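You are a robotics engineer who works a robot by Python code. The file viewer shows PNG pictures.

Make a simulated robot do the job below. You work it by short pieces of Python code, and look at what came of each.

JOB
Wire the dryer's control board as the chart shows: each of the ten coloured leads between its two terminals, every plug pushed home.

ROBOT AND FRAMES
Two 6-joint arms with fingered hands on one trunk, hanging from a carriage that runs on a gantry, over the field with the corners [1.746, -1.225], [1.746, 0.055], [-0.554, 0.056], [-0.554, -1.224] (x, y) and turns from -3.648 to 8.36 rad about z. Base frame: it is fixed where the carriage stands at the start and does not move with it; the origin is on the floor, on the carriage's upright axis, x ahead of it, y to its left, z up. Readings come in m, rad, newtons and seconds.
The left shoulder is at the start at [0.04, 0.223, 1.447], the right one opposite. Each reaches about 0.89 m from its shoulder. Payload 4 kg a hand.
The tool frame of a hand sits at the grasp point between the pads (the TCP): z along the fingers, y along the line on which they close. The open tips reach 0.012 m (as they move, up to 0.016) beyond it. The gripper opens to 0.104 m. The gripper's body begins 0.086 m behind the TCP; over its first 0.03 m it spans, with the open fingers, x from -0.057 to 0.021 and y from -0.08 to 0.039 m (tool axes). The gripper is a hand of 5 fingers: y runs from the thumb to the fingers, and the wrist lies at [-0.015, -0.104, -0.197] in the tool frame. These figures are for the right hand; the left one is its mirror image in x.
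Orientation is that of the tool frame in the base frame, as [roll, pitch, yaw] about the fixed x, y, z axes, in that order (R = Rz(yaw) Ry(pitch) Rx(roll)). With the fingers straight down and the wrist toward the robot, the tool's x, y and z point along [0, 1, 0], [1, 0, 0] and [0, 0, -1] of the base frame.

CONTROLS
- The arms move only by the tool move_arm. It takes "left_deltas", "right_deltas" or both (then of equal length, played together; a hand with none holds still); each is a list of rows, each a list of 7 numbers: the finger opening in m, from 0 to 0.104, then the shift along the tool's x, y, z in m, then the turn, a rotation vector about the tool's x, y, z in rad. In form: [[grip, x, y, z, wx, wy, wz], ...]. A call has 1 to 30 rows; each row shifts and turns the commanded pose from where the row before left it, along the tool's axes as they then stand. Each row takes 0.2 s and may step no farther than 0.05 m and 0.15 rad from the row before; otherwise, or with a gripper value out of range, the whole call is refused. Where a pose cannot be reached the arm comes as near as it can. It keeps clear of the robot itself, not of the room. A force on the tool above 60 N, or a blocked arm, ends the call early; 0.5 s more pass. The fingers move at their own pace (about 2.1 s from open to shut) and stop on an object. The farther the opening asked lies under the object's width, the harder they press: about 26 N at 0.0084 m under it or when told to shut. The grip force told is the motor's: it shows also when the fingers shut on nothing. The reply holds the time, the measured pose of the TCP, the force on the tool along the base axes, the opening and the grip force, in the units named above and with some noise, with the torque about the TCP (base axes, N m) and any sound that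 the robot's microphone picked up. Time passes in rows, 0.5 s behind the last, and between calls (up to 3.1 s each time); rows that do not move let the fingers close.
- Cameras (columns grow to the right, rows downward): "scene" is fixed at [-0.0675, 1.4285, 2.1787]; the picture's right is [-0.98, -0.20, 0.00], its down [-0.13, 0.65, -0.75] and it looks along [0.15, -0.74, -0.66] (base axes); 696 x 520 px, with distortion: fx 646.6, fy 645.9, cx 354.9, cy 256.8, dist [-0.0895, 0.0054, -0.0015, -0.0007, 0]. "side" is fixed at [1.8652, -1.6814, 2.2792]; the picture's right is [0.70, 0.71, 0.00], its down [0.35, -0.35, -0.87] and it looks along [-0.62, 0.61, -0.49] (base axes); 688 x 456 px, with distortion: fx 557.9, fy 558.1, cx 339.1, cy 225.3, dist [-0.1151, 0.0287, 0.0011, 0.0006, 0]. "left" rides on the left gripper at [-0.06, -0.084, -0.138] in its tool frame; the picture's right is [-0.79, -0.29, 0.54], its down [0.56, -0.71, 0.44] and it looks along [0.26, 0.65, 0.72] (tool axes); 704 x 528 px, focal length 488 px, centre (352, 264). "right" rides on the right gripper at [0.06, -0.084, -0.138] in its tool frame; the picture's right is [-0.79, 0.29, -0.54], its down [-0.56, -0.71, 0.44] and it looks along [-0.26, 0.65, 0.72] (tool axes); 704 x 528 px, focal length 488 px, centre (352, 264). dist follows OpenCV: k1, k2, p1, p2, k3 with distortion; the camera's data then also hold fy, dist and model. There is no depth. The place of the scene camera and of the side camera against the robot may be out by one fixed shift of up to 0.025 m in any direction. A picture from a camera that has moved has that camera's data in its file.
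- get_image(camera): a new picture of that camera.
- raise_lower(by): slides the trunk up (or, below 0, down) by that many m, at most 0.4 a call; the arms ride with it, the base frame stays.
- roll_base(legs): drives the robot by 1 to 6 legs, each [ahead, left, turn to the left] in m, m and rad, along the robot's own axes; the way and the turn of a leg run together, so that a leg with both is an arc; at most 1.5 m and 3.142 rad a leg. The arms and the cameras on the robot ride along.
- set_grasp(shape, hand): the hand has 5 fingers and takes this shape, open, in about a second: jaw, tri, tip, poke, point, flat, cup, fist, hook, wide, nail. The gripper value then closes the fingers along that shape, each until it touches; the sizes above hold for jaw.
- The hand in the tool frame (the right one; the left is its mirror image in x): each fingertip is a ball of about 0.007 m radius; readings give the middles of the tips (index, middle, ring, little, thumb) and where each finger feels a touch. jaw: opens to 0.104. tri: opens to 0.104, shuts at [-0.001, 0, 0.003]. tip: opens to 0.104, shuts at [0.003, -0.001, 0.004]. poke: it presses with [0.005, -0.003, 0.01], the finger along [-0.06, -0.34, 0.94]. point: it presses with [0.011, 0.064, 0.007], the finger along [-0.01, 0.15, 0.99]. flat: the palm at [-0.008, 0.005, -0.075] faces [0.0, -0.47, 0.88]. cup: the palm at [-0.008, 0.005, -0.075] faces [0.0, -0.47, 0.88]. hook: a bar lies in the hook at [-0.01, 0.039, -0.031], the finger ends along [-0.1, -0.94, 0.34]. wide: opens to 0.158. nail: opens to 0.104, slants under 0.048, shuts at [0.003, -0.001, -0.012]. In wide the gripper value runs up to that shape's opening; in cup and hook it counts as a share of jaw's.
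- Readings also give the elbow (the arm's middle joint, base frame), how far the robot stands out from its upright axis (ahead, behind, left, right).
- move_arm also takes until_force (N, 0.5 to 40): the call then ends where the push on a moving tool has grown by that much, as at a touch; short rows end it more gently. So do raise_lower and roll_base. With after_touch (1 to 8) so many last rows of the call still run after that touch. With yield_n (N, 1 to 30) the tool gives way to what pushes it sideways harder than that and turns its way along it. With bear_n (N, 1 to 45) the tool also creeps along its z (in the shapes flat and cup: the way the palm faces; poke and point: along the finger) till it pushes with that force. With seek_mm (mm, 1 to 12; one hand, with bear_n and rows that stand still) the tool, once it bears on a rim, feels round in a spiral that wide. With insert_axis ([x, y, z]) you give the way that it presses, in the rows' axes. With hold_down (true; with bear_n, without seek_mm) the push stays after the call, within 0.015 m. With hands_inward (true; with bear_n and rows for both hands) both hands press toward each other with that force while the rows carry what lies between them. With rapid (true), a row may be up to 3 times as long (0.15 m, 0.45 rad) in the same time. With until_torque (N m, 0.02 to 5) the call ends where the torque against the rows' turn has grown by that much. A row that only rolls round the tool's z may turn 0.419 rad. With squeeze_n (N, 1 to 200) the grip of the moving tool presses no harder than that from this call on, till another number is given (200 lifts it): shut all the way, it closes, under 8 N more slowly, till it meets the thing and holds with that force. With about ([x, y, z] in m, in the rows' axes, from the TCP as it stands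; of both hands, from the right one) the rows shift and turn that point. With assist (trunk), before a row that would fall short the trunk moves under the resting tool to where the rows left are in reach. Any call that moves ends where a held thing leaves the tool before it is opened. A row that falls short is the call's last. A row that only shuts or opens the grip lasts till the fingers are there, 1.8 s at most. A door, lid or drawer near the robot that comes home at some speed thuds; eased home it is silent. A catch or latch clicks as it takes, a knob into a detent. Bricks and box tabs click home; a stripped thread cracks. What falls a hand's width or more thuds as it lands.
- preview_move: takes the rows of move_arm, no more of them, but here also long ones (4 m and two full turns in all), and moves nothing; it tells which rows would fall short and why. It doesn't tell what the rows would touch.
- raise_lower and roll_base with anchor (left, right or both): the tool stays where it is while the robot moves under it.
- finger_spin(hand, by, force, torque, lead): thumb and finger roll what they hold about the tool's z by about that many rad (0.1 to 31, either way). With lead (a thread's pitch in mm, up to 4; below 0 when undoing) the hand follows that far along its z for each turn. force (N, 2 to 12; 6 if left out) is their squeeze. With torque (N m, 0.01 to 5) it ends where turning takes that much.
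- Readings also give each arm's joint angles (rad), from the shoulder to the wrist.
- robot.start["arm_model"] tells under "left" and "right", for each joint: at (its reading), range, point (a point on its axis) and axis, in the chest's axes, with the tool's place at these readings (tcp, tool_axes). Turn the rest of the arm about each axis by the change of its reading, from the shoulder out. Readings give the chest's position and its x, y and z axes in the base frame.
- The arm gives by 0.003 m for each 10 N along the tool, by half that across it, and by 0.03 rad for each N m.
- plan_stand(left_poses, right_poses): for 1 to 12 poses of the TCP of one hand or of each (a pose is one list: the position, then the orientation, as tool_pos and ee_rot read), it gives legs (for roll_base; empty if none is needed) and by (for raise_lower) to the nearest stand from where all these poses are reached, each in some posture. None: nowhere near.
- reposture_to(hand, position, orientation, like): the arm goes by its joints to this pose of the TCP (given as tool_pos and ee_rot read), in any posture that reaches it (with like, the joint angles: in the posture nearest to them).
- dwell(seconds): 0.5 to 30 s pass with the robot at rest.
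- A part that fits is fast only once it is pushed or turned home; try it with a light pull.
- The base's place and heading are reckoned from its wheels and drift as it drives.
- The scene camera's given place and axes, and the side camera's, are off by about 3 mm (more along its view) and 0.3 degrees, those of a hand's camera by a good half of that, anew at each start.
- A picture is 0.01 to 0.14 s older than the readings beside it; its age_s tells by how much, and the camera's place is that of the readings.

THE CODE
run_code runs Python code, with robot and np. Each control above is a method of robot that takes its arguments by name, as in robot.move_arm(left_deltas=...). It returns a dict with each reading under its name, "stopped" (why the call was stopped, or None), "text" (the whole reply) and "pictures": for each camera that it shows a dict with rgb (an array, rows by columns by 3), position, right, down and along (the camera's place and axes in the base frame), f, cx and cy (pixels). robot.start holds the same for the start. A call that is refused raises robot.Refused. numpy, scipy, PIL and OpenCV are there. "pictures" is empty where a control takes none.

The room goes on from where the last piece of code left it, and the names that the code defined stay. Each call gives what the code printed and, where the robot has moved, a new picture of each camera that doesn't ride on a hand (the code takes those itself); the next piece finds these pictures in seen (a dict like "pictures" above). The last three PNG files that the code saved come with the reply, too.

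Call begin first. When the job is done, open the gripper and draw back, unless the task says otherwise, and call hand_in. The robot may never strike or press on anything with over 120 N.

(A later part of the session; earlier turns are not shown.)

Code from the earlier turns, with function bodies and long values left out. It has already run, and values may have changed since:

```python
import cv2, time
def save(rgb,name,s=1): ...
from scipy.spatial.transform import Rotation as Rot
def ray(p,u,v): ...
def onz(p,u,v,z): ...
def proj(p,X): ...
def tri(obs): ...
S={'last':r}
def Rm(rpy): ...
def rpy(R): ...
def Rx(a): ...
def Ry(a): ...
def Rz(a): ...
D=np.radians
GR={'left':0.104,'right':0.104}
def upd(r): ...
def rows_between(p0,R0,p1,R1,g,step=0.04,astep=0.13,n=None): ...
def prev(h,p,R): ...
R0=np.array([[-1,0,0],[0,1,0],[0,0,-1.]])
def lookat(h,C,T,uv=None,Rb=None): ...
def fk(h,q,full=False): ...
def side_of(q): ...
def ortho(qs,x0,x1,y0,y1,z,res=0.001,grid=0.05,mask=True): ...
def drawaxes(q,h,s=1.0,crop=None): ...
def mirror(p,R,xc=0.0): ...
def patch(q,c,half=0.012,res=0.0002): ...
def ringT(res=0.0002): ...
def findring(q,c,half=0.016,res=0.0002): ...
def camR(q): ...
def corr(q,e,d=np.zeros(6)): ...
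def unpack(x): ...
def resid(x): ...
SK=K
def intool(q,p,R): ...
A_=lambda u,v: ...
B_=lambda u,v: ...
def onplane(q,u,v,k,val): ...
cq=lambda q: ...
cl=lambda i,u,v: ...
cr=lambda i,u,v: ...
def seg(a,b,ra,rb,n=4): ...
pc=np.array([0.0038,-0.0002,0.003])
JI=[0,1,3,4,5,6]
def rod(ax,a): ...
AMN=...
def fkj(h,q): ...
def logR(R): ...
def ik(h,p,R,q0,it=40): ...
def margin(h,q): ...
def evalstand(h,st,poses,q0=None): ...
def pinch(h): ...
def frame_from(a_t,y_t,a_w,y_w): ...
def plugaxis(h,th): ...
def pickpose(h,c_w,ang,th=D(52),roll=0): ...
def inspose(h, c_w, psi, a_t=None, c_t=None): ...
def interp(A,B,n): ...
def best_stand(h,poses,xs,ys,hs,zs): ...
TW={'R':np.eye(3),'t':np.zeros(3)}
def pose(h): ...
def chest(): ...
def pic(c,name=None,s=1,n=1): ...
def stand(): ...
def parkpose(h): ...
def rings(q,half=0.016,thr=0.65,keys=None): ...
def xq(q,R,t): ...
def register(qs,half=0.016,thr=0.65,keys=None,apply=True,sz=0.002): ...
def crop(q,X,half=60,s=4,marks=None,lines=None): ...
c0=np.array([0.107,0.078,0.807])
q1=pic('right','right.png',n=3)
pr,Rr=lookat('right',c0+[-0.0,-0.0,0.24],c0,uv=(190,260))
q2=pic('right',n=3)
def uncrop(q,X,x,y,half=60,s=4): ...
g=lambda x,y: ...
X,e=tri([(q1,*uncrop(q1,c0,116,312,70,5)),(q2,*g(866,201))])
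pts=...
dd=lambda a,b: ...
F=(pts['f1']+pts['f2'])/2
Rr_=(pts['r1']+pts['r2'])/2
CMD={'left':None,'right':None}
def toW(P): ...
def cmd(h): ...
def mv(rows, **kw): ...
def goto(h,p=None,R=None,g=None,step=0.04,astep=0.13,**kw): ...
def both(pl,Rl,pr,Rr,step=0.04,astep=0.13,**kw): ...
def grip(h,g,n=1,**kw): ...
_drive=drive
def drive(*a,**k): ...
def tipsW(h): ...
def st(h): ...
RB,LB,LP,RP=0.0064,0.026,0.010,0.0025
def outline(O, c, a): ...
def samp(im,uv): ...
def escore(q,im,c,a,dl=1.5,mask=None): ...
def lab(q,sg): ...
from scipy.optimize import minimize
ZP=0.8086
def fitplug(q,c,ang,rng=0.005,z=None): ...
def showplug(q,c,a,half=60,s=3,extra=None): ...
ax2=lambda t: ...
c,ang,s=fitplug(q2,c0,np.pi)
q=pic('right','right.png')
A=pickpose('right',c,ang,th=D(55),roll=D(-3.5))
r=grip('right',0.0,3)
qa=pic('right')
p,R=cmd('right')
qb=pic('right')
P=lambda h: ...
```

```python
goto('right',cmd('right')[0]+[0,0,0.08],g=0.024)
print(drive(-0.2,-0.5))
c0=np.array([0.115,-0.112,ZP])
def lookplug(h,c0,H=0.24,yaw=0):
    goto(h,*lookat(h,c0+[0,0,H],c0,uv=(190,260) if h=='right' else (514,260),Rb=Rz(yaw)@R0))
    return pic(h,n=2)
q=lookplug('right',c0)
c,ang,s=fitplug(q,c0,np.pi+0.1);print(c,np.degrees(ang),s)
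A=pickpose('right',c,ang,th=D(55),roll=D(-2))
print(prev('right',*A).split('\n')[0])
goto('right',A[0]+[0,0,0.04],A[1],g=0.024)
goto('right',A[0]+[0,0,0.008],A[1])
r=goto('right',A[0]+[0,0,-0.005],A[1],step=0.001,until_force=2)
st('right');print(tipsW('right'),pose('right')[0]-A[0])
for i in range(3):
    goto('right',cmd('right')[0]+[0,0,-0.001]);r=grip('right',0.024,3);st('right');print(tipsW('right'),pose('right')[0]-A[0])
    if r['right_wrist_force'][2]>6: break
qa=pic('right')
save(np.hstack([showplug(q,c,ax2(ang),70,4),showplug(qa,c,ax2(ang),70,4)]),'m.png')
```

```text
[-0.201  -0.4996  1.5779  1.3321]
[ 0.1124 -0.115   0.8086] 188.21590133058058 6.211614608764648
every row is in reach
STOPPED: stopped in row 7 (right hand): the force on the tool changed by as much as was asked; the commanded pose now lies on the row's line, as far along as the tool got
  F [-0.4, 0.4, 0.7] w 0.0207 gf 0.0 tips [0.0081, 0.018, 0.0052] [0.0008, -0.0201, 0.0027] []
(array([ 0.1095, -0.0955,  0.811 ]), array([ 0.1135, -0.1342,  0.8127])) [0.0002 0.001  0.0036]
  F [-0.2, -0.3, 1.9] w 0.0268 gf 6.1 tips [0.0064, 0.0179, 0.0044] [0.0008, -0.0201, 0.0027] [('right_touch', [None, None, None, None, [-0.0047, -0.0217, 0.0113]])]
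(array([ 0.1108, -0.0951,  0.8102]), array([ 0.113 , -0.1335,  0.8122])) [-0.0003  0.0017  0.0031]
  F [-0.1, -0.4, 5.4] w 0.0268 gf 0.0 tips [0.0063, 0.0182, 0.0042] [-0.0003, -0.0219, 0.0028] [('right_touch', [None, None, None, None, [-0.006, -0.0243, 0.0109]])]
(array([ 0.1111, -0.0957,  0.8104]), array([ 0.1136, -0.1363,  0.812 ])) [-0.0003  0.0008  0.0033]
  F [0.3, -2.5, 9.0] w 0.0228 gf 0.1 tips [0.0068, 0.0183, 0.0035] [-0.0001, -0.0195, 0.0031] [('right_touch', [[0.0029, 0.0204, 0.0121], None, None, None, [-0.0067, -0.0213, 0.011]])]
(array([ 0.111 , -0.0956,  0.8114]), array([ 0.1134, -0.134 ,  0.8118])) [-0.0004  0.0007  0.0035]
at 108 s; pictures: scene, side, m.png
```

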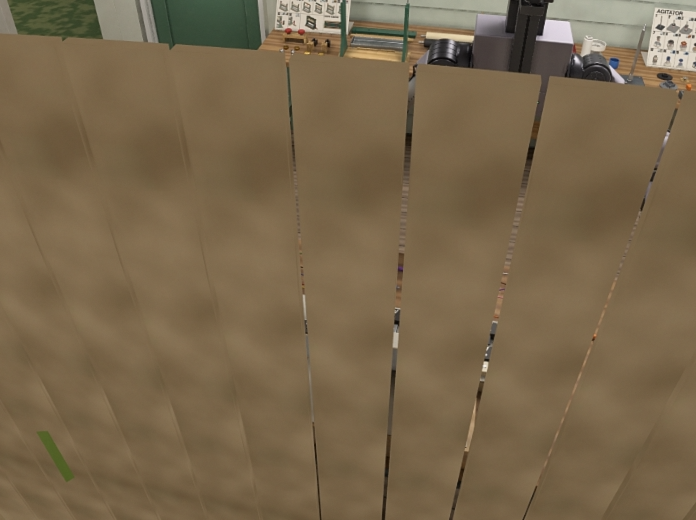

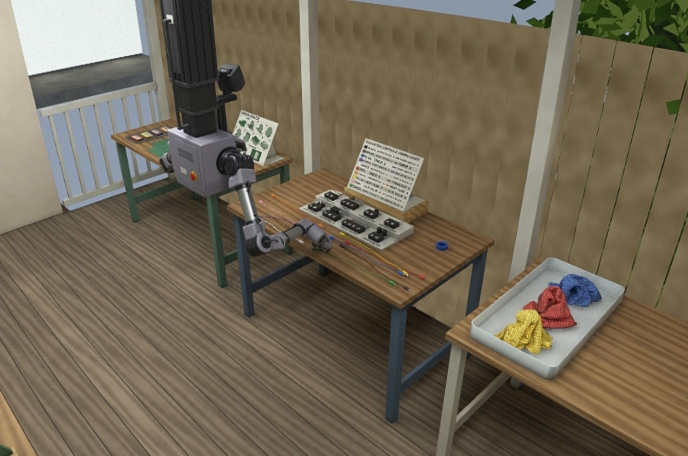

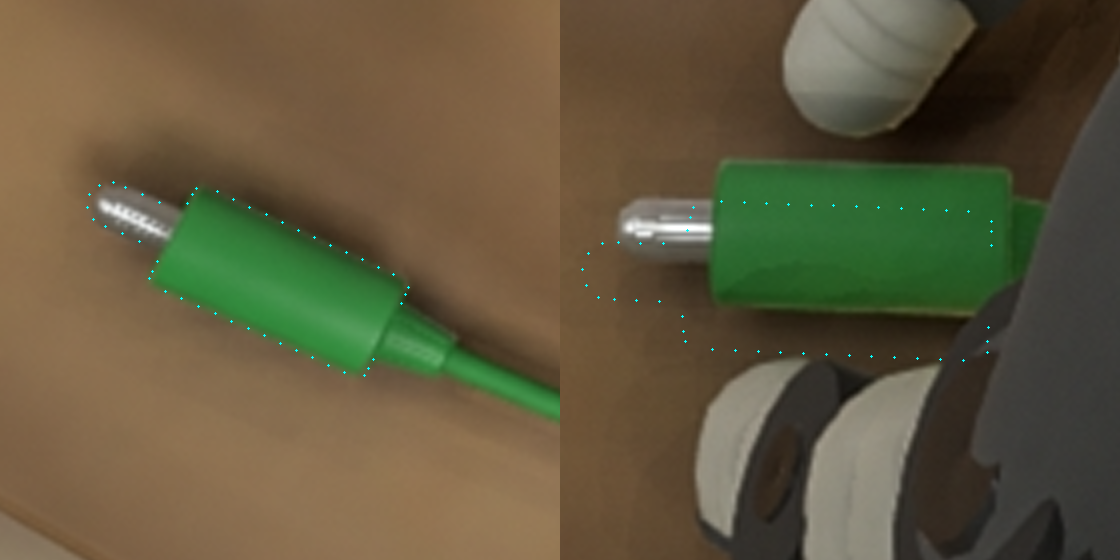

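```python
goto('right',cmd('right')[0]+[0,0,0.006])
def spic(h,name=None,n=1,s=1):
    upd(robot.dwell(seconds=0.5));return pic(h,name,s,n)
q=spic('right');c,ang,s=fitplug(q,c,ang);print(c,np.degrees(ang),s)
A=pickpose('right',c,ang,th=D(55),roll=D(0))
goto('right',A[0]+[0,0,0.007],A[1])
r=goto('right',A[0]+[0,0,-0.003],A[1],step=0.001,until_force=3);st('right')
r=mv({'right':[[0.024,0,0,0,0,0,0]]*2+[[0.0,0,0,0,0,0,0]]*8},squeeze_n=7,bear_n=4);st('right');print(tipsW('right'));print(r['text'].split('\n')[-2:])
qa=pic('right')
r=goto('right',cmd('right')[0]+[0,0,0.03],step=0.006);st('right')
qb=spic('right')
save(np.hstack([showplug(q,c,ax2(ang),70,4),showplug(qa,c,ax2(ang),70,4),crop(qb,P('right'),70,4)]),'m.png')
```

```text
[ 0.1141 -0.1115  0.8086] 188.40813067261936 5.646946907043457
STOPPED: stopped in row 7 (right hand): the force on the tool changed by as much as was asked; the commanded pose now lies on the row's line, as far along as the tool got
  F [0.8, 0.3, 1.2] w 0.0237 gf 0.0 tips [0.0067, 0.018, 0.0037] [-0.0004, -0.0197, 0.0028] [('right_touch', [None, None, None, None, [-0.0056, -0.0219, 0.0113]])]
  F [0.2, -2.3, 6.6] w 0.0042 gf 6.7 tips [0.0057, 0.0076, 0.0042] [0.001, -0.0127, 0.0024] [('right_touch', [[0.0033, 0.0036, 0.0053], None, None, None, [-0.0027, -0.0111, 0.0071]])]
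(array([ 0.11  , -0.1024,  0.812 ]), array([ 0.1129, -0.1232,  0.8123]))
['chest position: [-0.2009, -0.4996, 1.3306]', 'chest axes: [[-0.0058, 1.0, 0.0], [-1.0, -0.0058, -0.0001], [-0.0001, 0.0, 1.0]]']
  F [1.1, 0.5, -0.1] w 0.0028 gf 3.3 tips [0.0059, 0.0077, 0.0052] [0.0, -0.0129, 0.0037] [('right_touch', [[0.0049, 0.0035, 0.0065], None, None, None, [0.0013, -0.0072, 0.0063]])]
at 118 s; pictures: scene, side, m.png
```

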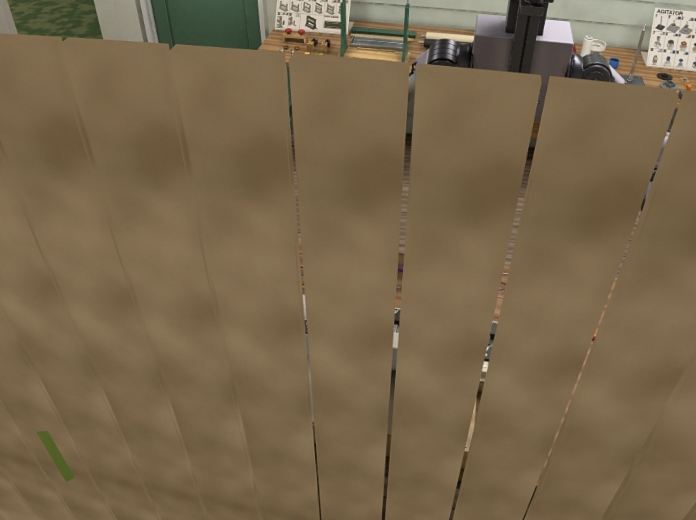

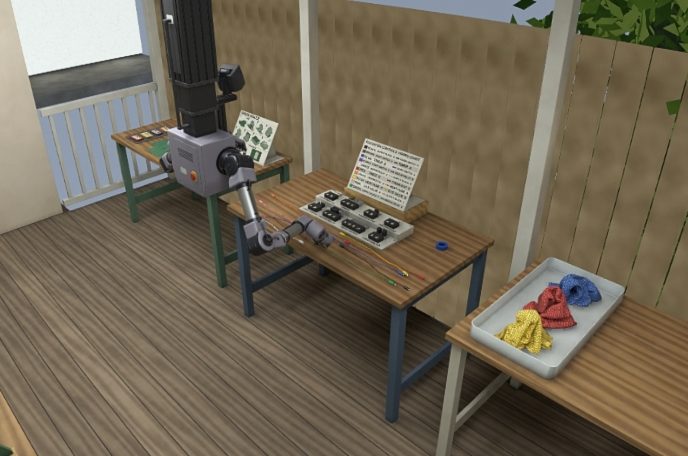

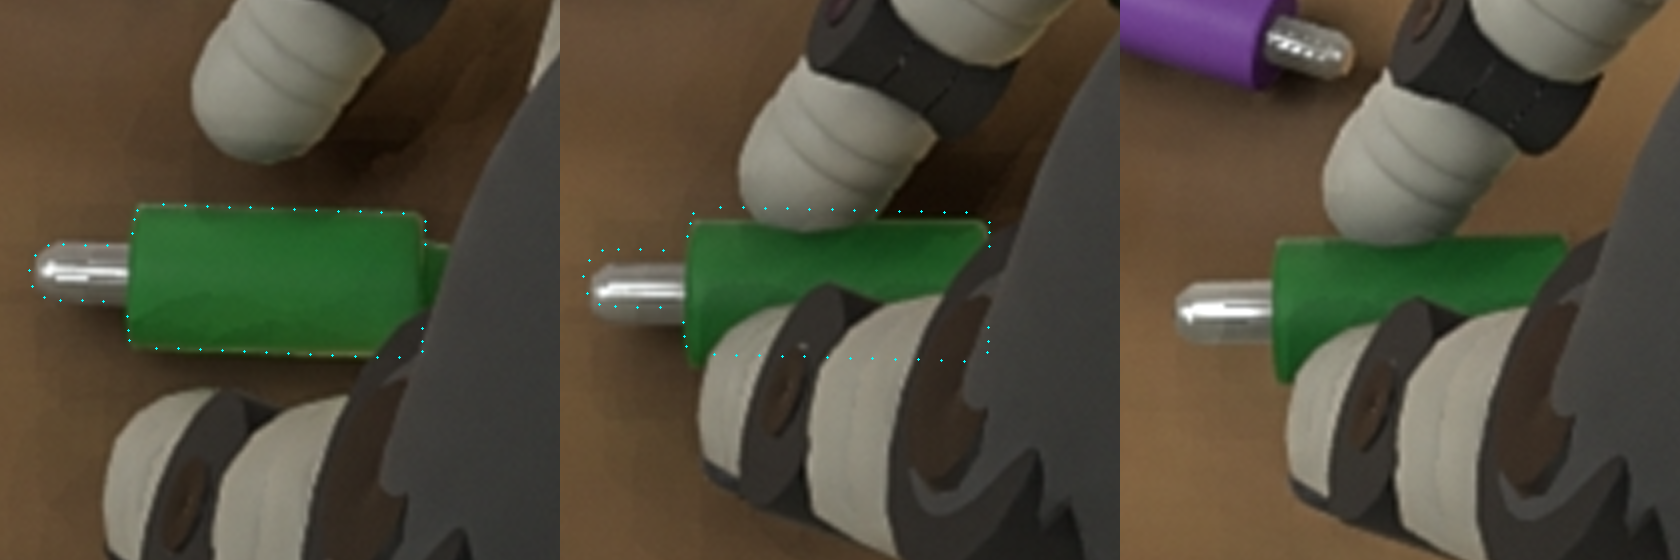

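```python
def curq(h): return np.array(S['last'][h+'_joint angles'])
cur=cmd('right')
for psi in [0,30,45,60,90]:
    B=inspose('right',[0.158,0.0,0.93],D(psi),a_t=plugaxis('right',D(55)));B2=inspose('right',SK['supD']+[0,0,0.015],D(psi),a_t=plugaxis('right',D(55)))
    for stn in [stand(),(-0.3,-0.42,np.pi/2,1.28),(-0.25,-0.42,np.pi/2,1.28)]:
        m,Q,ze=evalstand('right',stn,interp(cur,B,5)+[B2],curq('right'))
        print(psi,np.round(stn,2),round(m,2),Q[-2].round(2) if Q else '',Q[-1].round(2),round(ze,2))
```

```text
0 [-0.2  -0.5   1.58  1.33] -0.34 [ 0.   -0.14  0.    1.63 -1.24 -0.89  0.24] [ 0.57 -0.03  0.    0.56 -1.58 -0.8   0.91] 0.99
Traceback (most recent call last):
  File "code25", line 8, in <module>
    print(psi,np.round(stn,2),round(m,2),Q[-2].round(2) if Q else '',Q[-1].round(2),round(ze,2))
                                                                     ~^^^^
IndexError: list index out of range
at 118 s; pictures: none, as the robot has not moved
```

```python
def prev(h,p,R):
    p0,R0_=cmd(h)
    rows=rows_between(p0,R0_,np.array(p,float),R,GR[h],0.08,0.26)
    return robot.preview_move(**{h+'_deltas':rows})['text'].split('\n')[0]
def prevq(h,qs):
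    c,Rc=chest();P=[(c+Rc@fkj(h,q)[0],Rc@fkj(h,q)[1]) for q in qs];rows=[];a=cmd(h)
    for b in P: rows+=rows_between(*a,*b,GR[h],n=1);a=b
    return robot.preview_move(**{h+'_deltas':rows})['text'].split('\n')[0]
q0=curq('right');print(q0)
for q1 in [-0.4,0,0.3,0.6,0.9,1.2]:
    res=[]
    for q2 in [0.3,0.2,0.1,0.0,-0.1,-0.2,-0.3,-0.38]:
        qm=np.array([q1,0.45,0,1.3,q0[4],q0[5],q0[6]]);qe=qm.copy();qe[1]=q2
        t=prevq('right',[q0+(qm-q0)*s for s in np.linspace(0.2,1,5)]+[qm+(qe-qm)*s for s in np.linspace(0.25,1,4)])
        if 'every' not in t: res.append((q2,t[:110]));break
    print(q1,res)
```

```text
[-0.389  0.663  0.     1.967  0.97  -0.764  0.412]
-0.4 [(-0.2, "right hand would fall short: row 9 (row 9: the arm would meet the robot's body; short by 0.004 m and 0.0 rad; ")]
0 [(-0.3, "right hand would fall short: row 9 (row 9: the arm would meet the robot's body; short by 0.063 m and 0.105 rad")]
0.3 [(-0.2, "right hand would fall short: row 9 (row 9: the arm would meet the robot's body; short by 0.006 m and 0.017 rad")]
0.6 [(-0.3, "right hand would fall short: row 9 (row 9: the arm would meet the robot's body; short by 0.004 m and 0.0 rad; ")]
0.9 []
1.2 []
at 118 s; pictures: scene, side
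```

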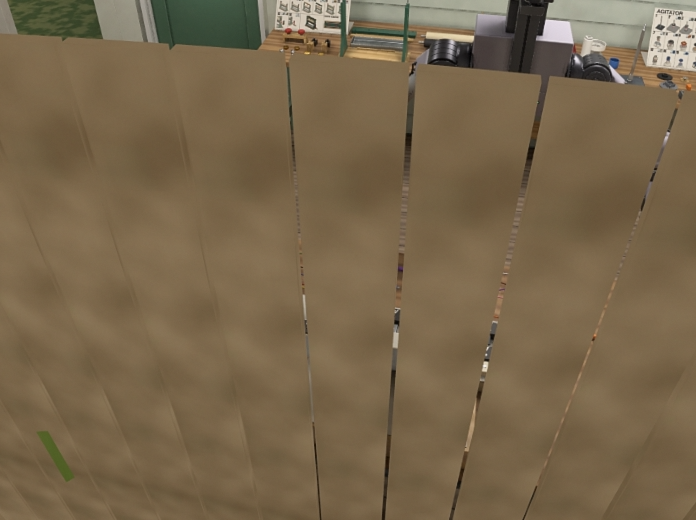

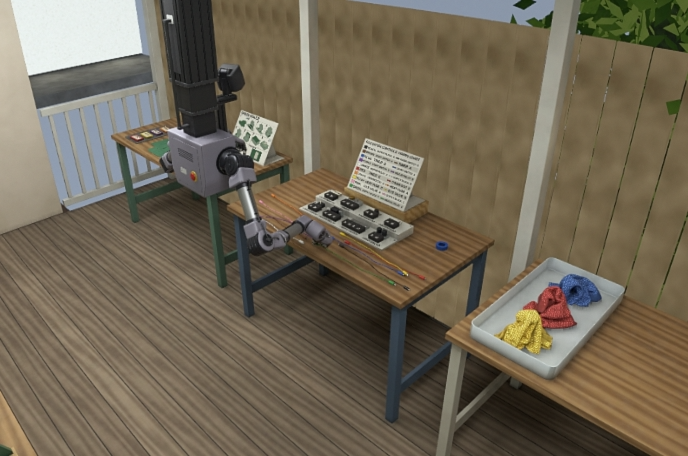

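```python
def margin(h,q):
    m=AMN[h];lo=m['lo'].copy();lo[1]=-0.27 if q[0]>0.55 else -0.17;lo[3]=0.25
    if abs(q[6])<1.0: lo[5]=-1.65
    return min((q-lo)[JI].min(),(m['hi']-q)[JI].min(),abs(q[5])-0.1)
B=inspose('right',[0.16,-0.06,0.92],D(45),a_t=plugaxis('right',D(55)))
print(evalstand('right',stand(),interp(cmd('right'),B,5),curq('right')))
t=prev('right',*B);print(t)
if 'every' in t:
    goto('right',cmd('right')[0]+[0,0,0.04],step=0.015)
    goto('right',*B,astep=0.1);st('right')
    q=spic('right','right.png')
    T=P('right')
    pl,Rl=lookat('left',[-0.2,0.1,1.0],T+[0,0,0.02],uv=(500,230),Rb=Rz(D(-90))@R0)
    print(pl,prev('left',pl,Rl))
    save(robot.get_image(camera='side')['pictures']['side']['rgb'][160:310,240:440],'side.png',5)
```

```text
(np.float64(0.29124076155793455), [array([-0.3824,  0.6604,  0.    ,  1.966 ,  0.9693, -0.772 ,  0.4151]), array([-0.3935,  0.564 ,  0.    ,  2.0807,  0.5762, -0.8178,  0.2881]), array([-0.3977,  0.424 ,  0.    ,  2.1375,  0.2637, -0.804 ,  0.0152]), array([-0.416 ,  0.3002,  0.    ,  2.1348,  0.0255, -0.657 , -0.3038]), array([-0.4433,  0.247 ,  0.    ,  2.065 , -0.1843, -0.3912, -0.5454])], np.float64(1.0177250628507521))
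every row is in reach
  F [-0.2, 0.4, -1.1] w 0.0028 gf 3.3 tips [0.0059, 0.0077, 0.0052] [0.0, -0.0129, 0.0037] [('right_touch', [[0.004, 0.004, 0.0059], None, None, None, [0.001, -0.0067, 0.006]])]
[-0.0356  0.0902  0.9492] left hand would fall short: row 7, 8 (row 7: the arm is stretched; short by 0.006 m and 0.017 rad; no clear posture reaches the last pose from here; with assist the robot looks for a place from which the rows are in reach)
at 127 s; pictures: scene, side, right.png, side.png
```

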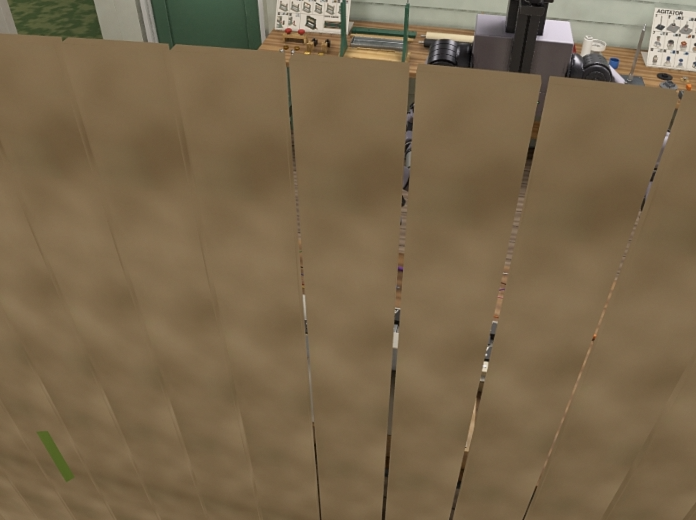

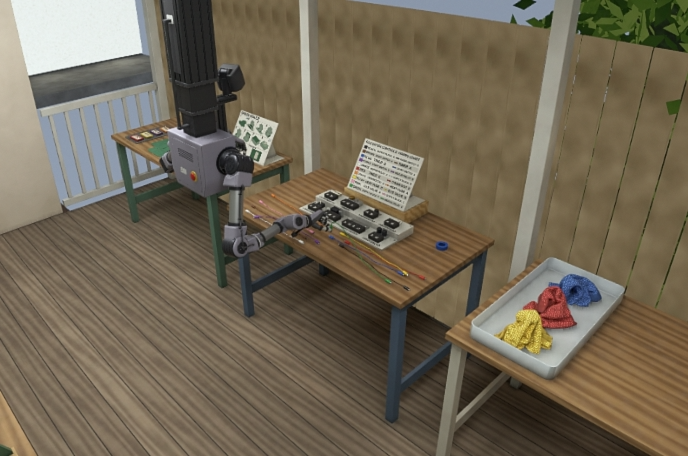

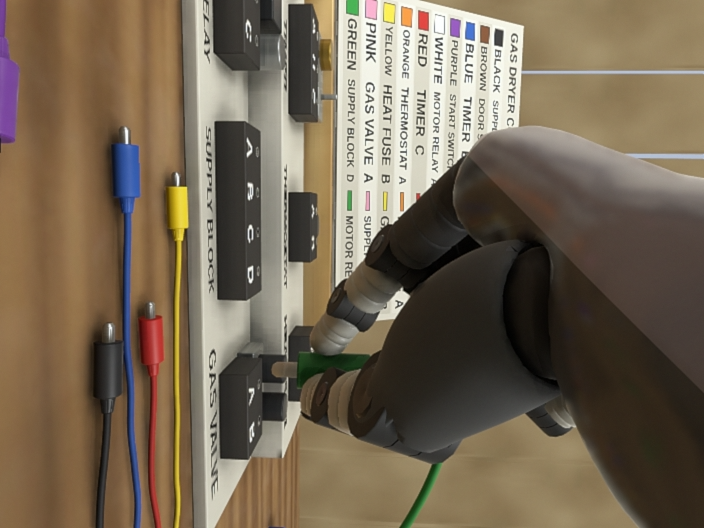

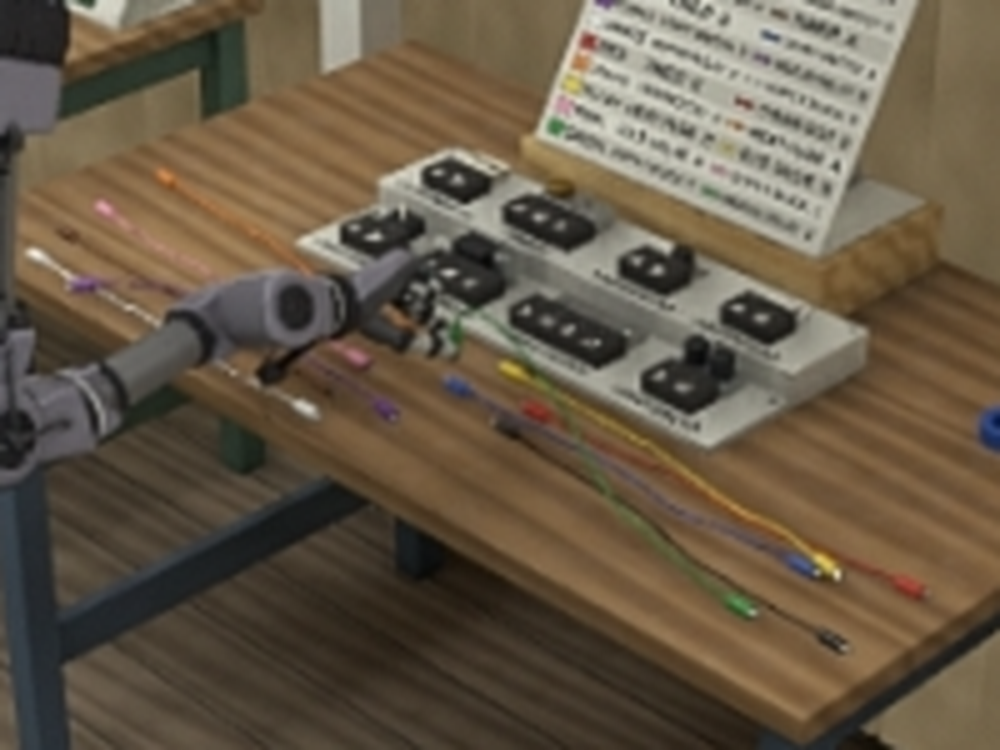

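```python
T=P('right')
for C in [[-0.15,0.05,1.0],[-0.18,0.06,1.02],[-0.12,0.08,1.05],[-0.1,0.06,1.08]]:
  for yw in [-70,-90,-110]:
    pl,Rl=lookat('left',C,T,uv=(500,230),Rb=Rz(D(yw))@R0)
    m,Q,ze=evalstand('left',stand(),interp(cmd('left'),(pl,Rl),4),curq('left'))
    print(C,yw,pl,round(m,2))
print(pose('right')[0]+pose('right')[1]@np.array([-0.015,-0.104,-0.197]), S['last']['right_elbow'])
```

```text
[-0.15, 0.05, 1.0] -70 [0.0058 0.0497 0.9263] -9
[-0.15, 0.05, 1.0] -90 [0.0107 0.0552 0.938 ] -9
[-0.15, 0.05, 1.0] -110 [0.0149 0.0578 0.9504] -9
[-0.18, 0.06, 1.02] -70 [-0.0267  0.0607  0.9413] -9
[-0.18, 0.06, 1.02] -90 [-0.0213  0.0661  0.9531] -9
[-0.18, 0.06, 1.02] -110 [-0.0167  0.0687  0.9656] -9
[-0.12, 0.08, 1.05] -70 [0.0187 0.0634 0.9491] -9
[-0.12, 0.08, 1.05] -90 [0.0269 0.0691 0.9605] -9
[-0.12, 0.08, 1.05] -110 [0.034  0.0717 0.973 ] -9
[-0.1, 0.06, 1.08] -70 [0.0276 0.0528 0.9644] -9
[-0.1, 0.06, 1.08] -90 [0.0372 0.0585 0.9757] -9
[-0.1, 0.06, 1.08] -110 [0.0458 0.0607 0.9882] -9
[ 0.1328 -0.2593  1.025 ] [0.1052, -0.5772, 1.0165]
at 127 s; pictures: none, as the robot has not moved
```

```python
def toolcam(q): 
    o=intool(q,*q['tool']);return o
def handmask(h):
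    # visible part of a held plug: in front of the thumb
    m=np.ones((528,704),np.uint8)
    cv2.fillPoly(m,[np.array([(298,420),(299,385),(310,369),(335,365),(360,368),(372,350),(400,290),(704,290),(704,528),(298,528)])],0)
    cv2.circle(m,(326,339),19,0,-1)
    return m if h=='right' else m[:,::-1].copy()
HM={h:handmask(h) for h in['left','right']}
def fithand(q,c,a,sig=(0.002,0.0008,0.08),wide=True):
    h=q['hand'];t=toolcam(q);im=lab(q,0.8);imb=lab(q,2.0);y=pinch(h)[2]
    e1=np.cross(y,a);e1/=np.linalg.norm(e1);e2=np.cross(a,e1)
    P0,_,tag=outline(t['position'],c,a);ok=samp(HM[h].astype(np.float32),proj(t,P0))>0.5
    def ca(v):
        aa=a+e1*v[3]/20+e2*v[4]/20;return c+(a*v[0]+e1*v[1]+e2*v[2])/1e3,aa/np.linalg.norm(aa)
    def f(v,im,dl):
        cc,aa=ca(v);P,N,tag=outline(t['position'],cc,aa);uv=proj(t,P);n=proj(t,P+N*1e-4)-uv;n/=np.linalg.norm(n,axis=1)[:,None]
        g=np.linalg.norm(samp(im,uv+dl*n)-samp(im,uv-dl*n),axis=1)
        pri=(v[0]/1e3/sig[0])**2+(v[1]/1e3/sig[0])**2+(v[2]/1e3/sig[1])**2+((v[3]/20)**2+(v[4]/20)**2)/sig[2]**2
        return -np.mean(np.sqrt(g[ok]+4))+0.04*pri
    best=None
    for x0 in ([np.zeros(5)]+([np.array([i,j,0,0,0.]) for i,j in[(1.5,0),(-1.5,0),(0,2.5),(0,-2.5)]] if wide else [])):
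        for I,dl,s in[(imb,3,1.0),(im,1.5,0.4)]:
            o=minimize(f,x0,args=(I,dl),method='Nelder-Mead',options=dict(initial_simplex=np.vstack([x0,x0+s*np.eye(5)]),xatol=0.02,fatol=1e-3));x0=o.x
        if best is None or o.fun<best.fun: best=o
    print('  inhand shift(ax,out,y mm; ang deg)',best.x[:3].round(1),np.degrees(best.x[3:]/20).round(1),round(-best.fun,2))
    return ca(best.x)
cc,aa,s=fitplug(qa,c,ang,0.002);p_,R_=qa['tool']
ct=R_.T@(cc-p_);at=R_.T@ax2(aa);print(ct,at,plugaxis('right',D(55)),pc)
c1,a1=fithand(qa,ct,at);c2,a2=fithand(qb,c1,a1);c3,a3=fithand(q,c2,a2)
print(c3,a3)
save(np.hstack([showplug(toolcam(qa),c1,a1,60,4),showplug(toolcam(qb),c2,a2,60,4),showplug(toolcam(q),c3,a3,60,4)]),'m.png')
```

```text
[ 0.0009 -0.0019  0.0043] [ 0.7728 -0.269   0.5749] [ 0.7858 -0.2358  0.5718] [ 0.0038 -0.0002  0.003 ]
  inhand shift(ax,out,y mm; ang deg) [-0.2 -0.2  0.1] [-3.6  2.1] 5.58
  inhand shift(ax,out,y mm; ang deg) [-0.2 -0.2  0. ] [-1.2  0.2] 5.75
  inhand shift(ax,out,y mm; ang deg) [ 0.3 -0.4 -0.2] [ 5.3 -0.1] 5.53
[ 0.0003 -0.0019  0.0049] [ 0.7875 -0.2331  0.5705]
at 127 s; pictures: m.png
```

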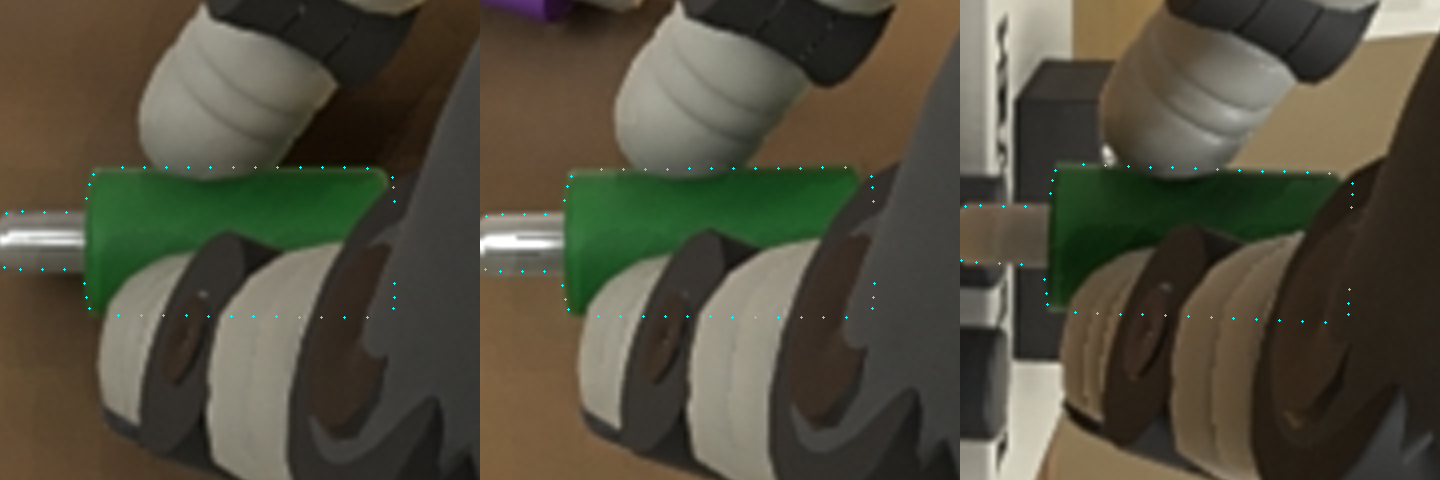

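```python
INH={'right':(c3,a3)}
def hoverpose(h,k,dz,psi):
    c,a=INH[h];return inspose(h,SK[k]+[0,0,dz+LB/2+LP],psi,a_t=a,c_t=c)
goto('right',cmd('right')[0]+[0,0,0.03],step=0.02)
print(drive(-0.2,-0.36))
psi=D(45)
B=hoverpose('right','supD',0.05,psi);print(prev('right',*B),prev('right',*hoverpose('right','supD',-0.01,psi)))
goto('right',*B,step=0.02)
q=spic('right','right.png',n=2);st('right')
register(q,half=0.02,thr=0.55)
save(robot.get_image(camera='side')['pictures']['side']['rgb'][160:310,240:440],'side.png',5)
```

```text
[-0.1996 -0.3578  1.5779  1.333 ]
every row is in reach every row is in reach
STOPPED: stopped in row 5 (right hand): the held thing left the tool; the commanded pose is now the measured one
  > stopped in row 5 (right hand): the held thing left the tool; the commanded pose is now the measured one
  F [-0.5, 0.0, 0.2] w 0.0001 gf 7.0 tips [0.0051, 0.0022, 0.0038] [-0.0024, -0.0049, 0.0025] []
register ['fuseA', 'fuseB', 'supA', 'supB', 'supC', 'supD', 'timerC'] corr mm/mrad [-0.   0.5 -1.6 -0.2] maxres 0.63
at 135 s; pictures: scene, side, right.png, side.png
```

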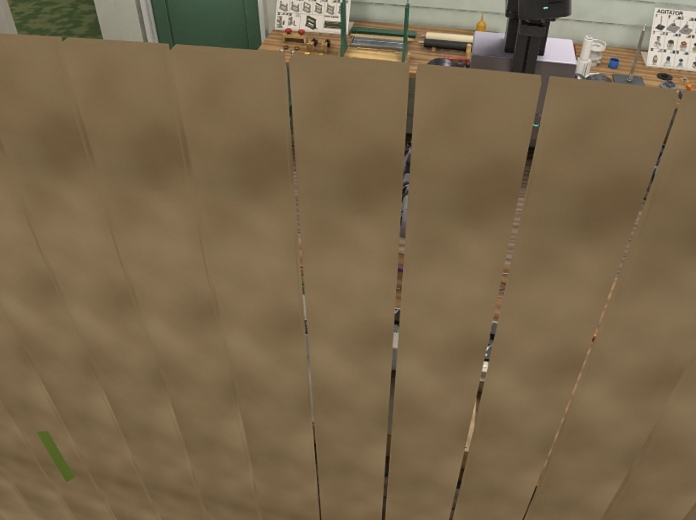

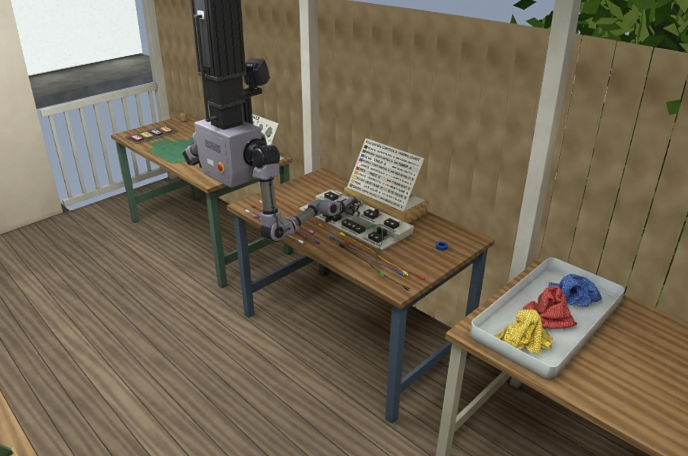

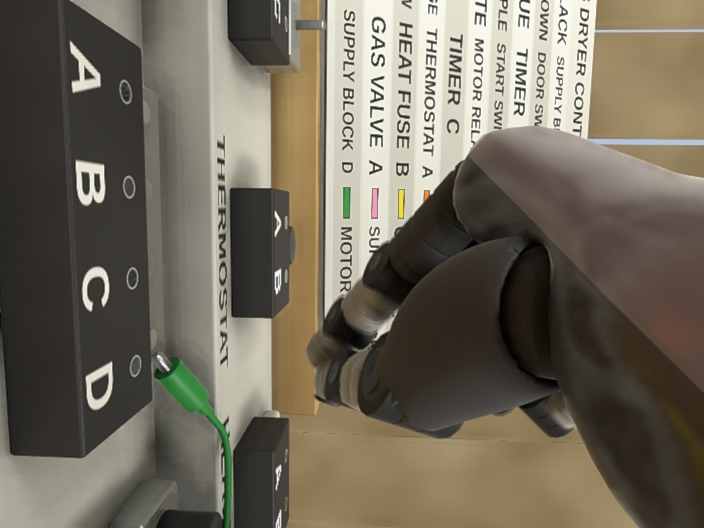

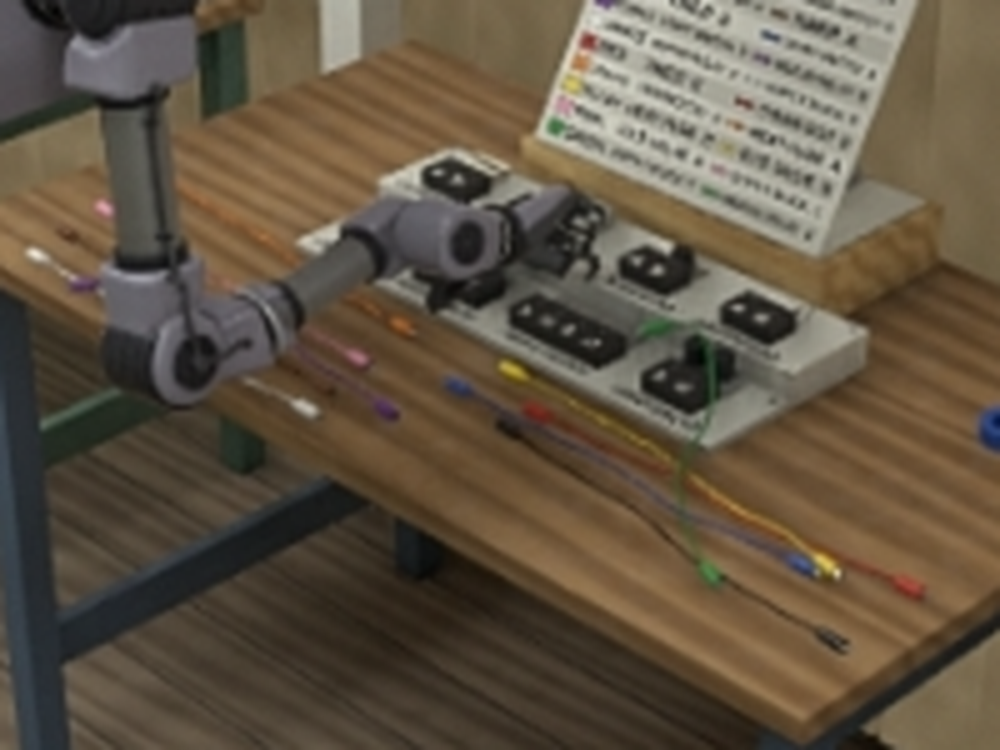

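```python
goto('right',cmd('right')[0]+[0,-0.03,0.08],g=0.024)
V=[]
for C,T in [([0.2,0.08,1.12],[0.2,0.18,0.82]),([0.4,-0.02,1.12],[0.38,0.02,0.8])]:
    B=lookat('right',C,T,uv=(190,260));t=prev('right',*B);print(t)
    goto('right',*B);V.append(spic('right'))
register(V[0])
save(np.hstack([v['rgb'] for v in V]),'m.png')
```

```text
every row is in reach
every row is in reach
register ['thermoA', 'thermoB', 'fuseA', 'fuseB', 'gasA', 'gasB', 'supB', 'supC', 'supD'] corr mm/mrad [-0.1 -1.6 -0.8 -2.1] maxres 0.15
at 145 s; pictures: scene, side, m.png
```

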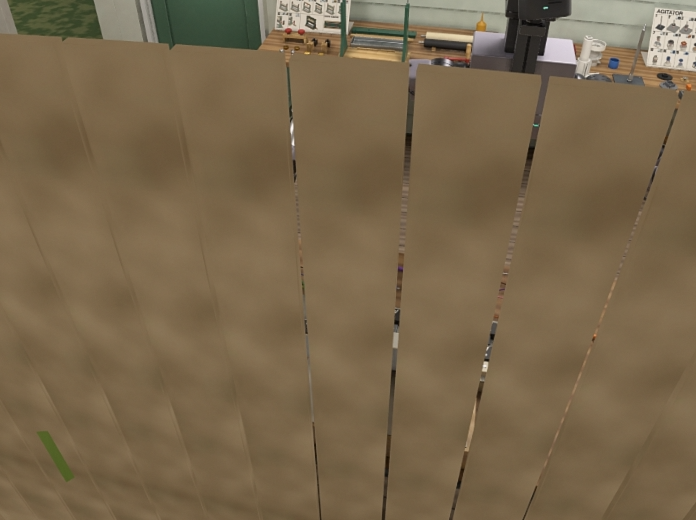

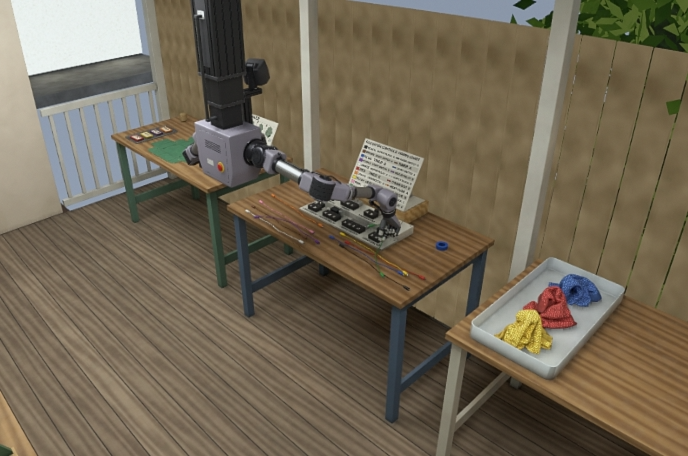

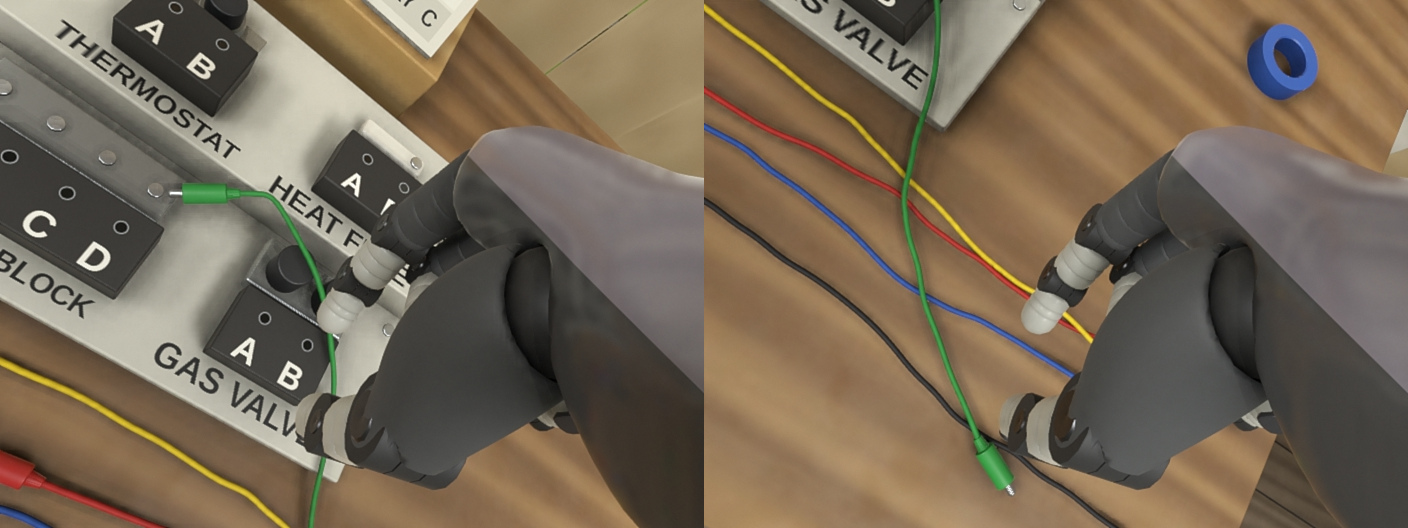

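```python
SHP={'left':'tip','right':'tip'}
def shape(h,s,g):
    if SHP[h]!=s or S['last'][h+'_shape']!=s: upd(robot.set_grasp(shape=s,hand=h))
    SHP[h]=s;grip(h,g)
PIN={'tip':(np.array([0.0033,-0.0015,0.0033]),np.array([0.0065,0.025,0.0018])),'nail':(np.array([0.0041,-0.001,-0.0123]),np.array([0.0065,0.025,0.0008])),'tri':(np.array([-0.001,0,0.0033]),np.array([-0.001,0.027,0.001]))}
def pinch(h,sh=None):
    c,y=PIN[sh or SHP[h]];y=y/np.linalg.norm(y);z=np.array([0,0,1.]);z=z-y*(z@y);z/=np.linalg.norm(z);x=np.cross(y,z)
    s=np.array([1,1,1.]) if h=='right' else np.array([-1,1,1.])
    return c*s,x*s,y*s,z*s
def lookplug(h,c0,H=0.24,yaw=0):
    goto(h,*lookat(h,c0+[0,0,H],c0,uv=(190,260) if h=='right' else (514,260),Rb=Rz(yaw)@R0))
    return spic(h,n=2)
print(drive(-0.15,-0.46))
shape('right','nail',0.022)
c0=np.array([0.183,-0.005,ZP]);q=lookplug('right',c0)
c,ang,s=fitplug(q,c0,np.pi);print(c,np.degrees(ang),s)
A=pickpose('right',c,ang,th=D(90));print(prev('right',*A))
goto('right',A[0]+[0,0,0.04],A[1]);goto('right',A[0]+[0,0,0.012],A[1])
q1=spic('right');c1,ang1,s=fitplug(q1,c,ang,0.0025);print(c1,np.degrees(ang1),s)
r=goto('right',A[0]+[0,0,-0.004],A[1],step=0.001,until_force=2.5);st('right');print(tipsW('right'),pose('right')[0]-A[0])
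q2=spic('right','right.png')
save(np.hstack([showplug(q,c,ax2(ang),70,4),showplug(q1,c1,ax2(ang1),70,4),showplug(q2,c,ax2(ang),70,4)]),'m.png')
```

```text
[-0.1504 -0.4594  1.5741  1.3297]
[ 0.1834 -0.0061  0.8086] 173.51385470573217 4.794510364532471
every row is in reach
[ 0.1822 -0.0108  0.8086] 172.42765690286993 3.785707950592041
STOPPED: stopped in row 16 (right hand): the force on the tool changed by as much as was asked; the commanded pose now lies on the row's line, as far along as the tool got
  F [0.0, 1.0, 2.7] w 0.022 gf 0.0 tips [0.0068, 0.0174, -0.0123] [0.0, -0.019, -0.0126] []
(array([0.1886, 0.0124, 0.8085]), array([ 0.1819, -0.024 ,  0.8075])) [ 0.0012  0.0004 -0.0008]
at 159 s; pictures: scene, side, right.png, m.png
```

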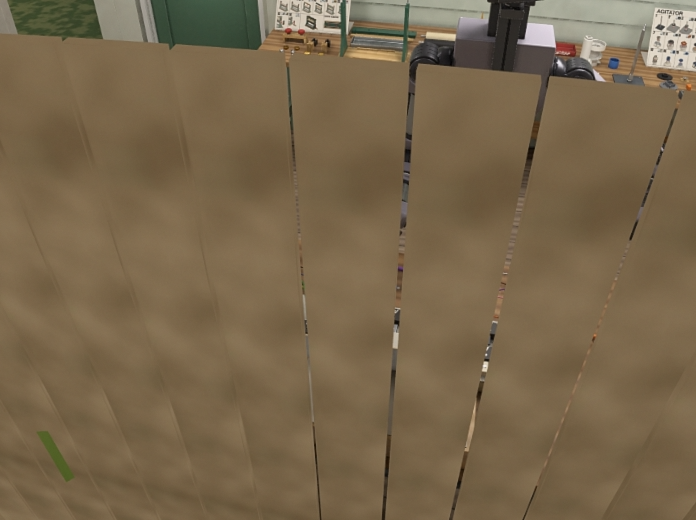

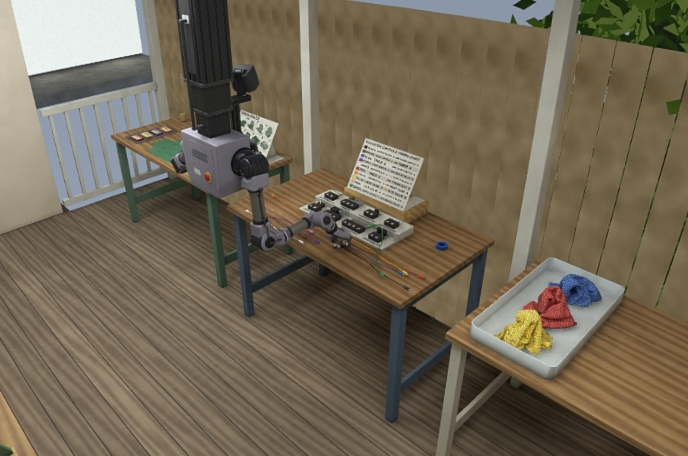

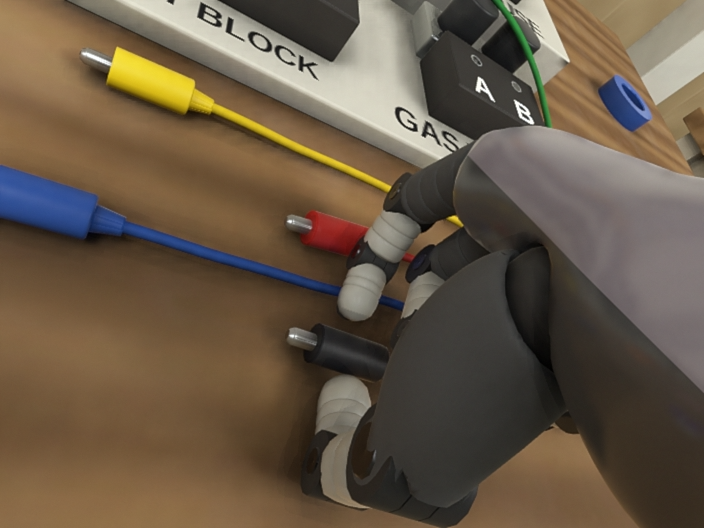

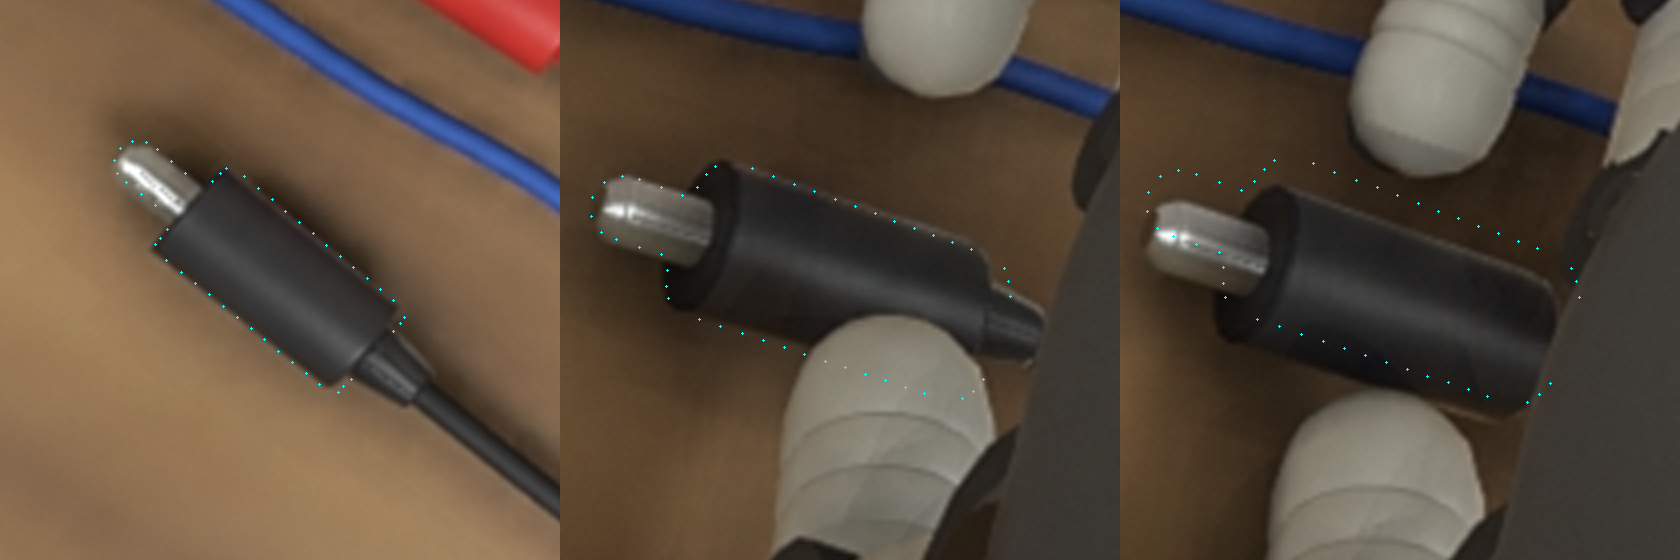

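```python
r=mv({'right':[[0.0,0,0,0,0,0,0]]*8},squeeze_n=6,bear_n=3);st('right');print(tipsW('right'))
ims=[pic('right')]
r=goto('right',cmd('right')[0]+[0,0,0.02],step=0.006);st('right')
ims.append(spic('right'))
r=grip('right',0.0,4,squeeze_n=15);st('right');ims.append(spic('right'))
r=upd(robot.dwell(seconds=20));st('right');ims.append(pic('right'))
def tcrop(q,half=60,s=3):
    return crop(toolcam(q),pinch(q['hand'])[0],half,s)
save(np.hstack([tcrop(i) for i in ims]),'m.png')
```

```text
F [1.6, 1.7, 3.1] w 0.008 gf 6.0 tips [0.007, 0.009, -0.0118] [0.0002, -0.0139, -0.0142] [('right_touch', [[0.0049, 0.0041, -0.0113], None, None, None, [0.002, -0.0083, -0.0125]])]
(array([0.1845, 0.005 , 0.8066]), array([ 0.1826, -0.0189,  0.8081]))
  F [0.0, 0.0, -0.2] w 0.0078 gf 5.7 tips [0.007, 0.009, -0.0118] [0.0002, -0.014, -0.0145] [('right_touch', [[0.0052, 0.0045, -0.0113], None, None, None, [0.0017, -0.0082, -0.0127]])]
  F [0.0, 0.4, 0.5] w 0.0061 gf 15.6 tips [0.0071, 0.0083, -0.0119] [-0.0015, -0.0115, -0.014] [('right_touch', [[0.0053, 0.0044, -0.0106], None, None, None, [0.0012, -0.0075, -0.013]])]
  F [-1.1, 0.2, 0.0] w 0.0054 gf 15.3 tips [0.0071, 0.0083, -0.0119] [-0.0001, -0.0124, -0.013] [('right_touch', [[0.0052, 0.0039, -0.0109], None, None, None, [0.0021, -0.0083, -0.0122]])]
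at 187 s; pictures: scene, side, m.png
```

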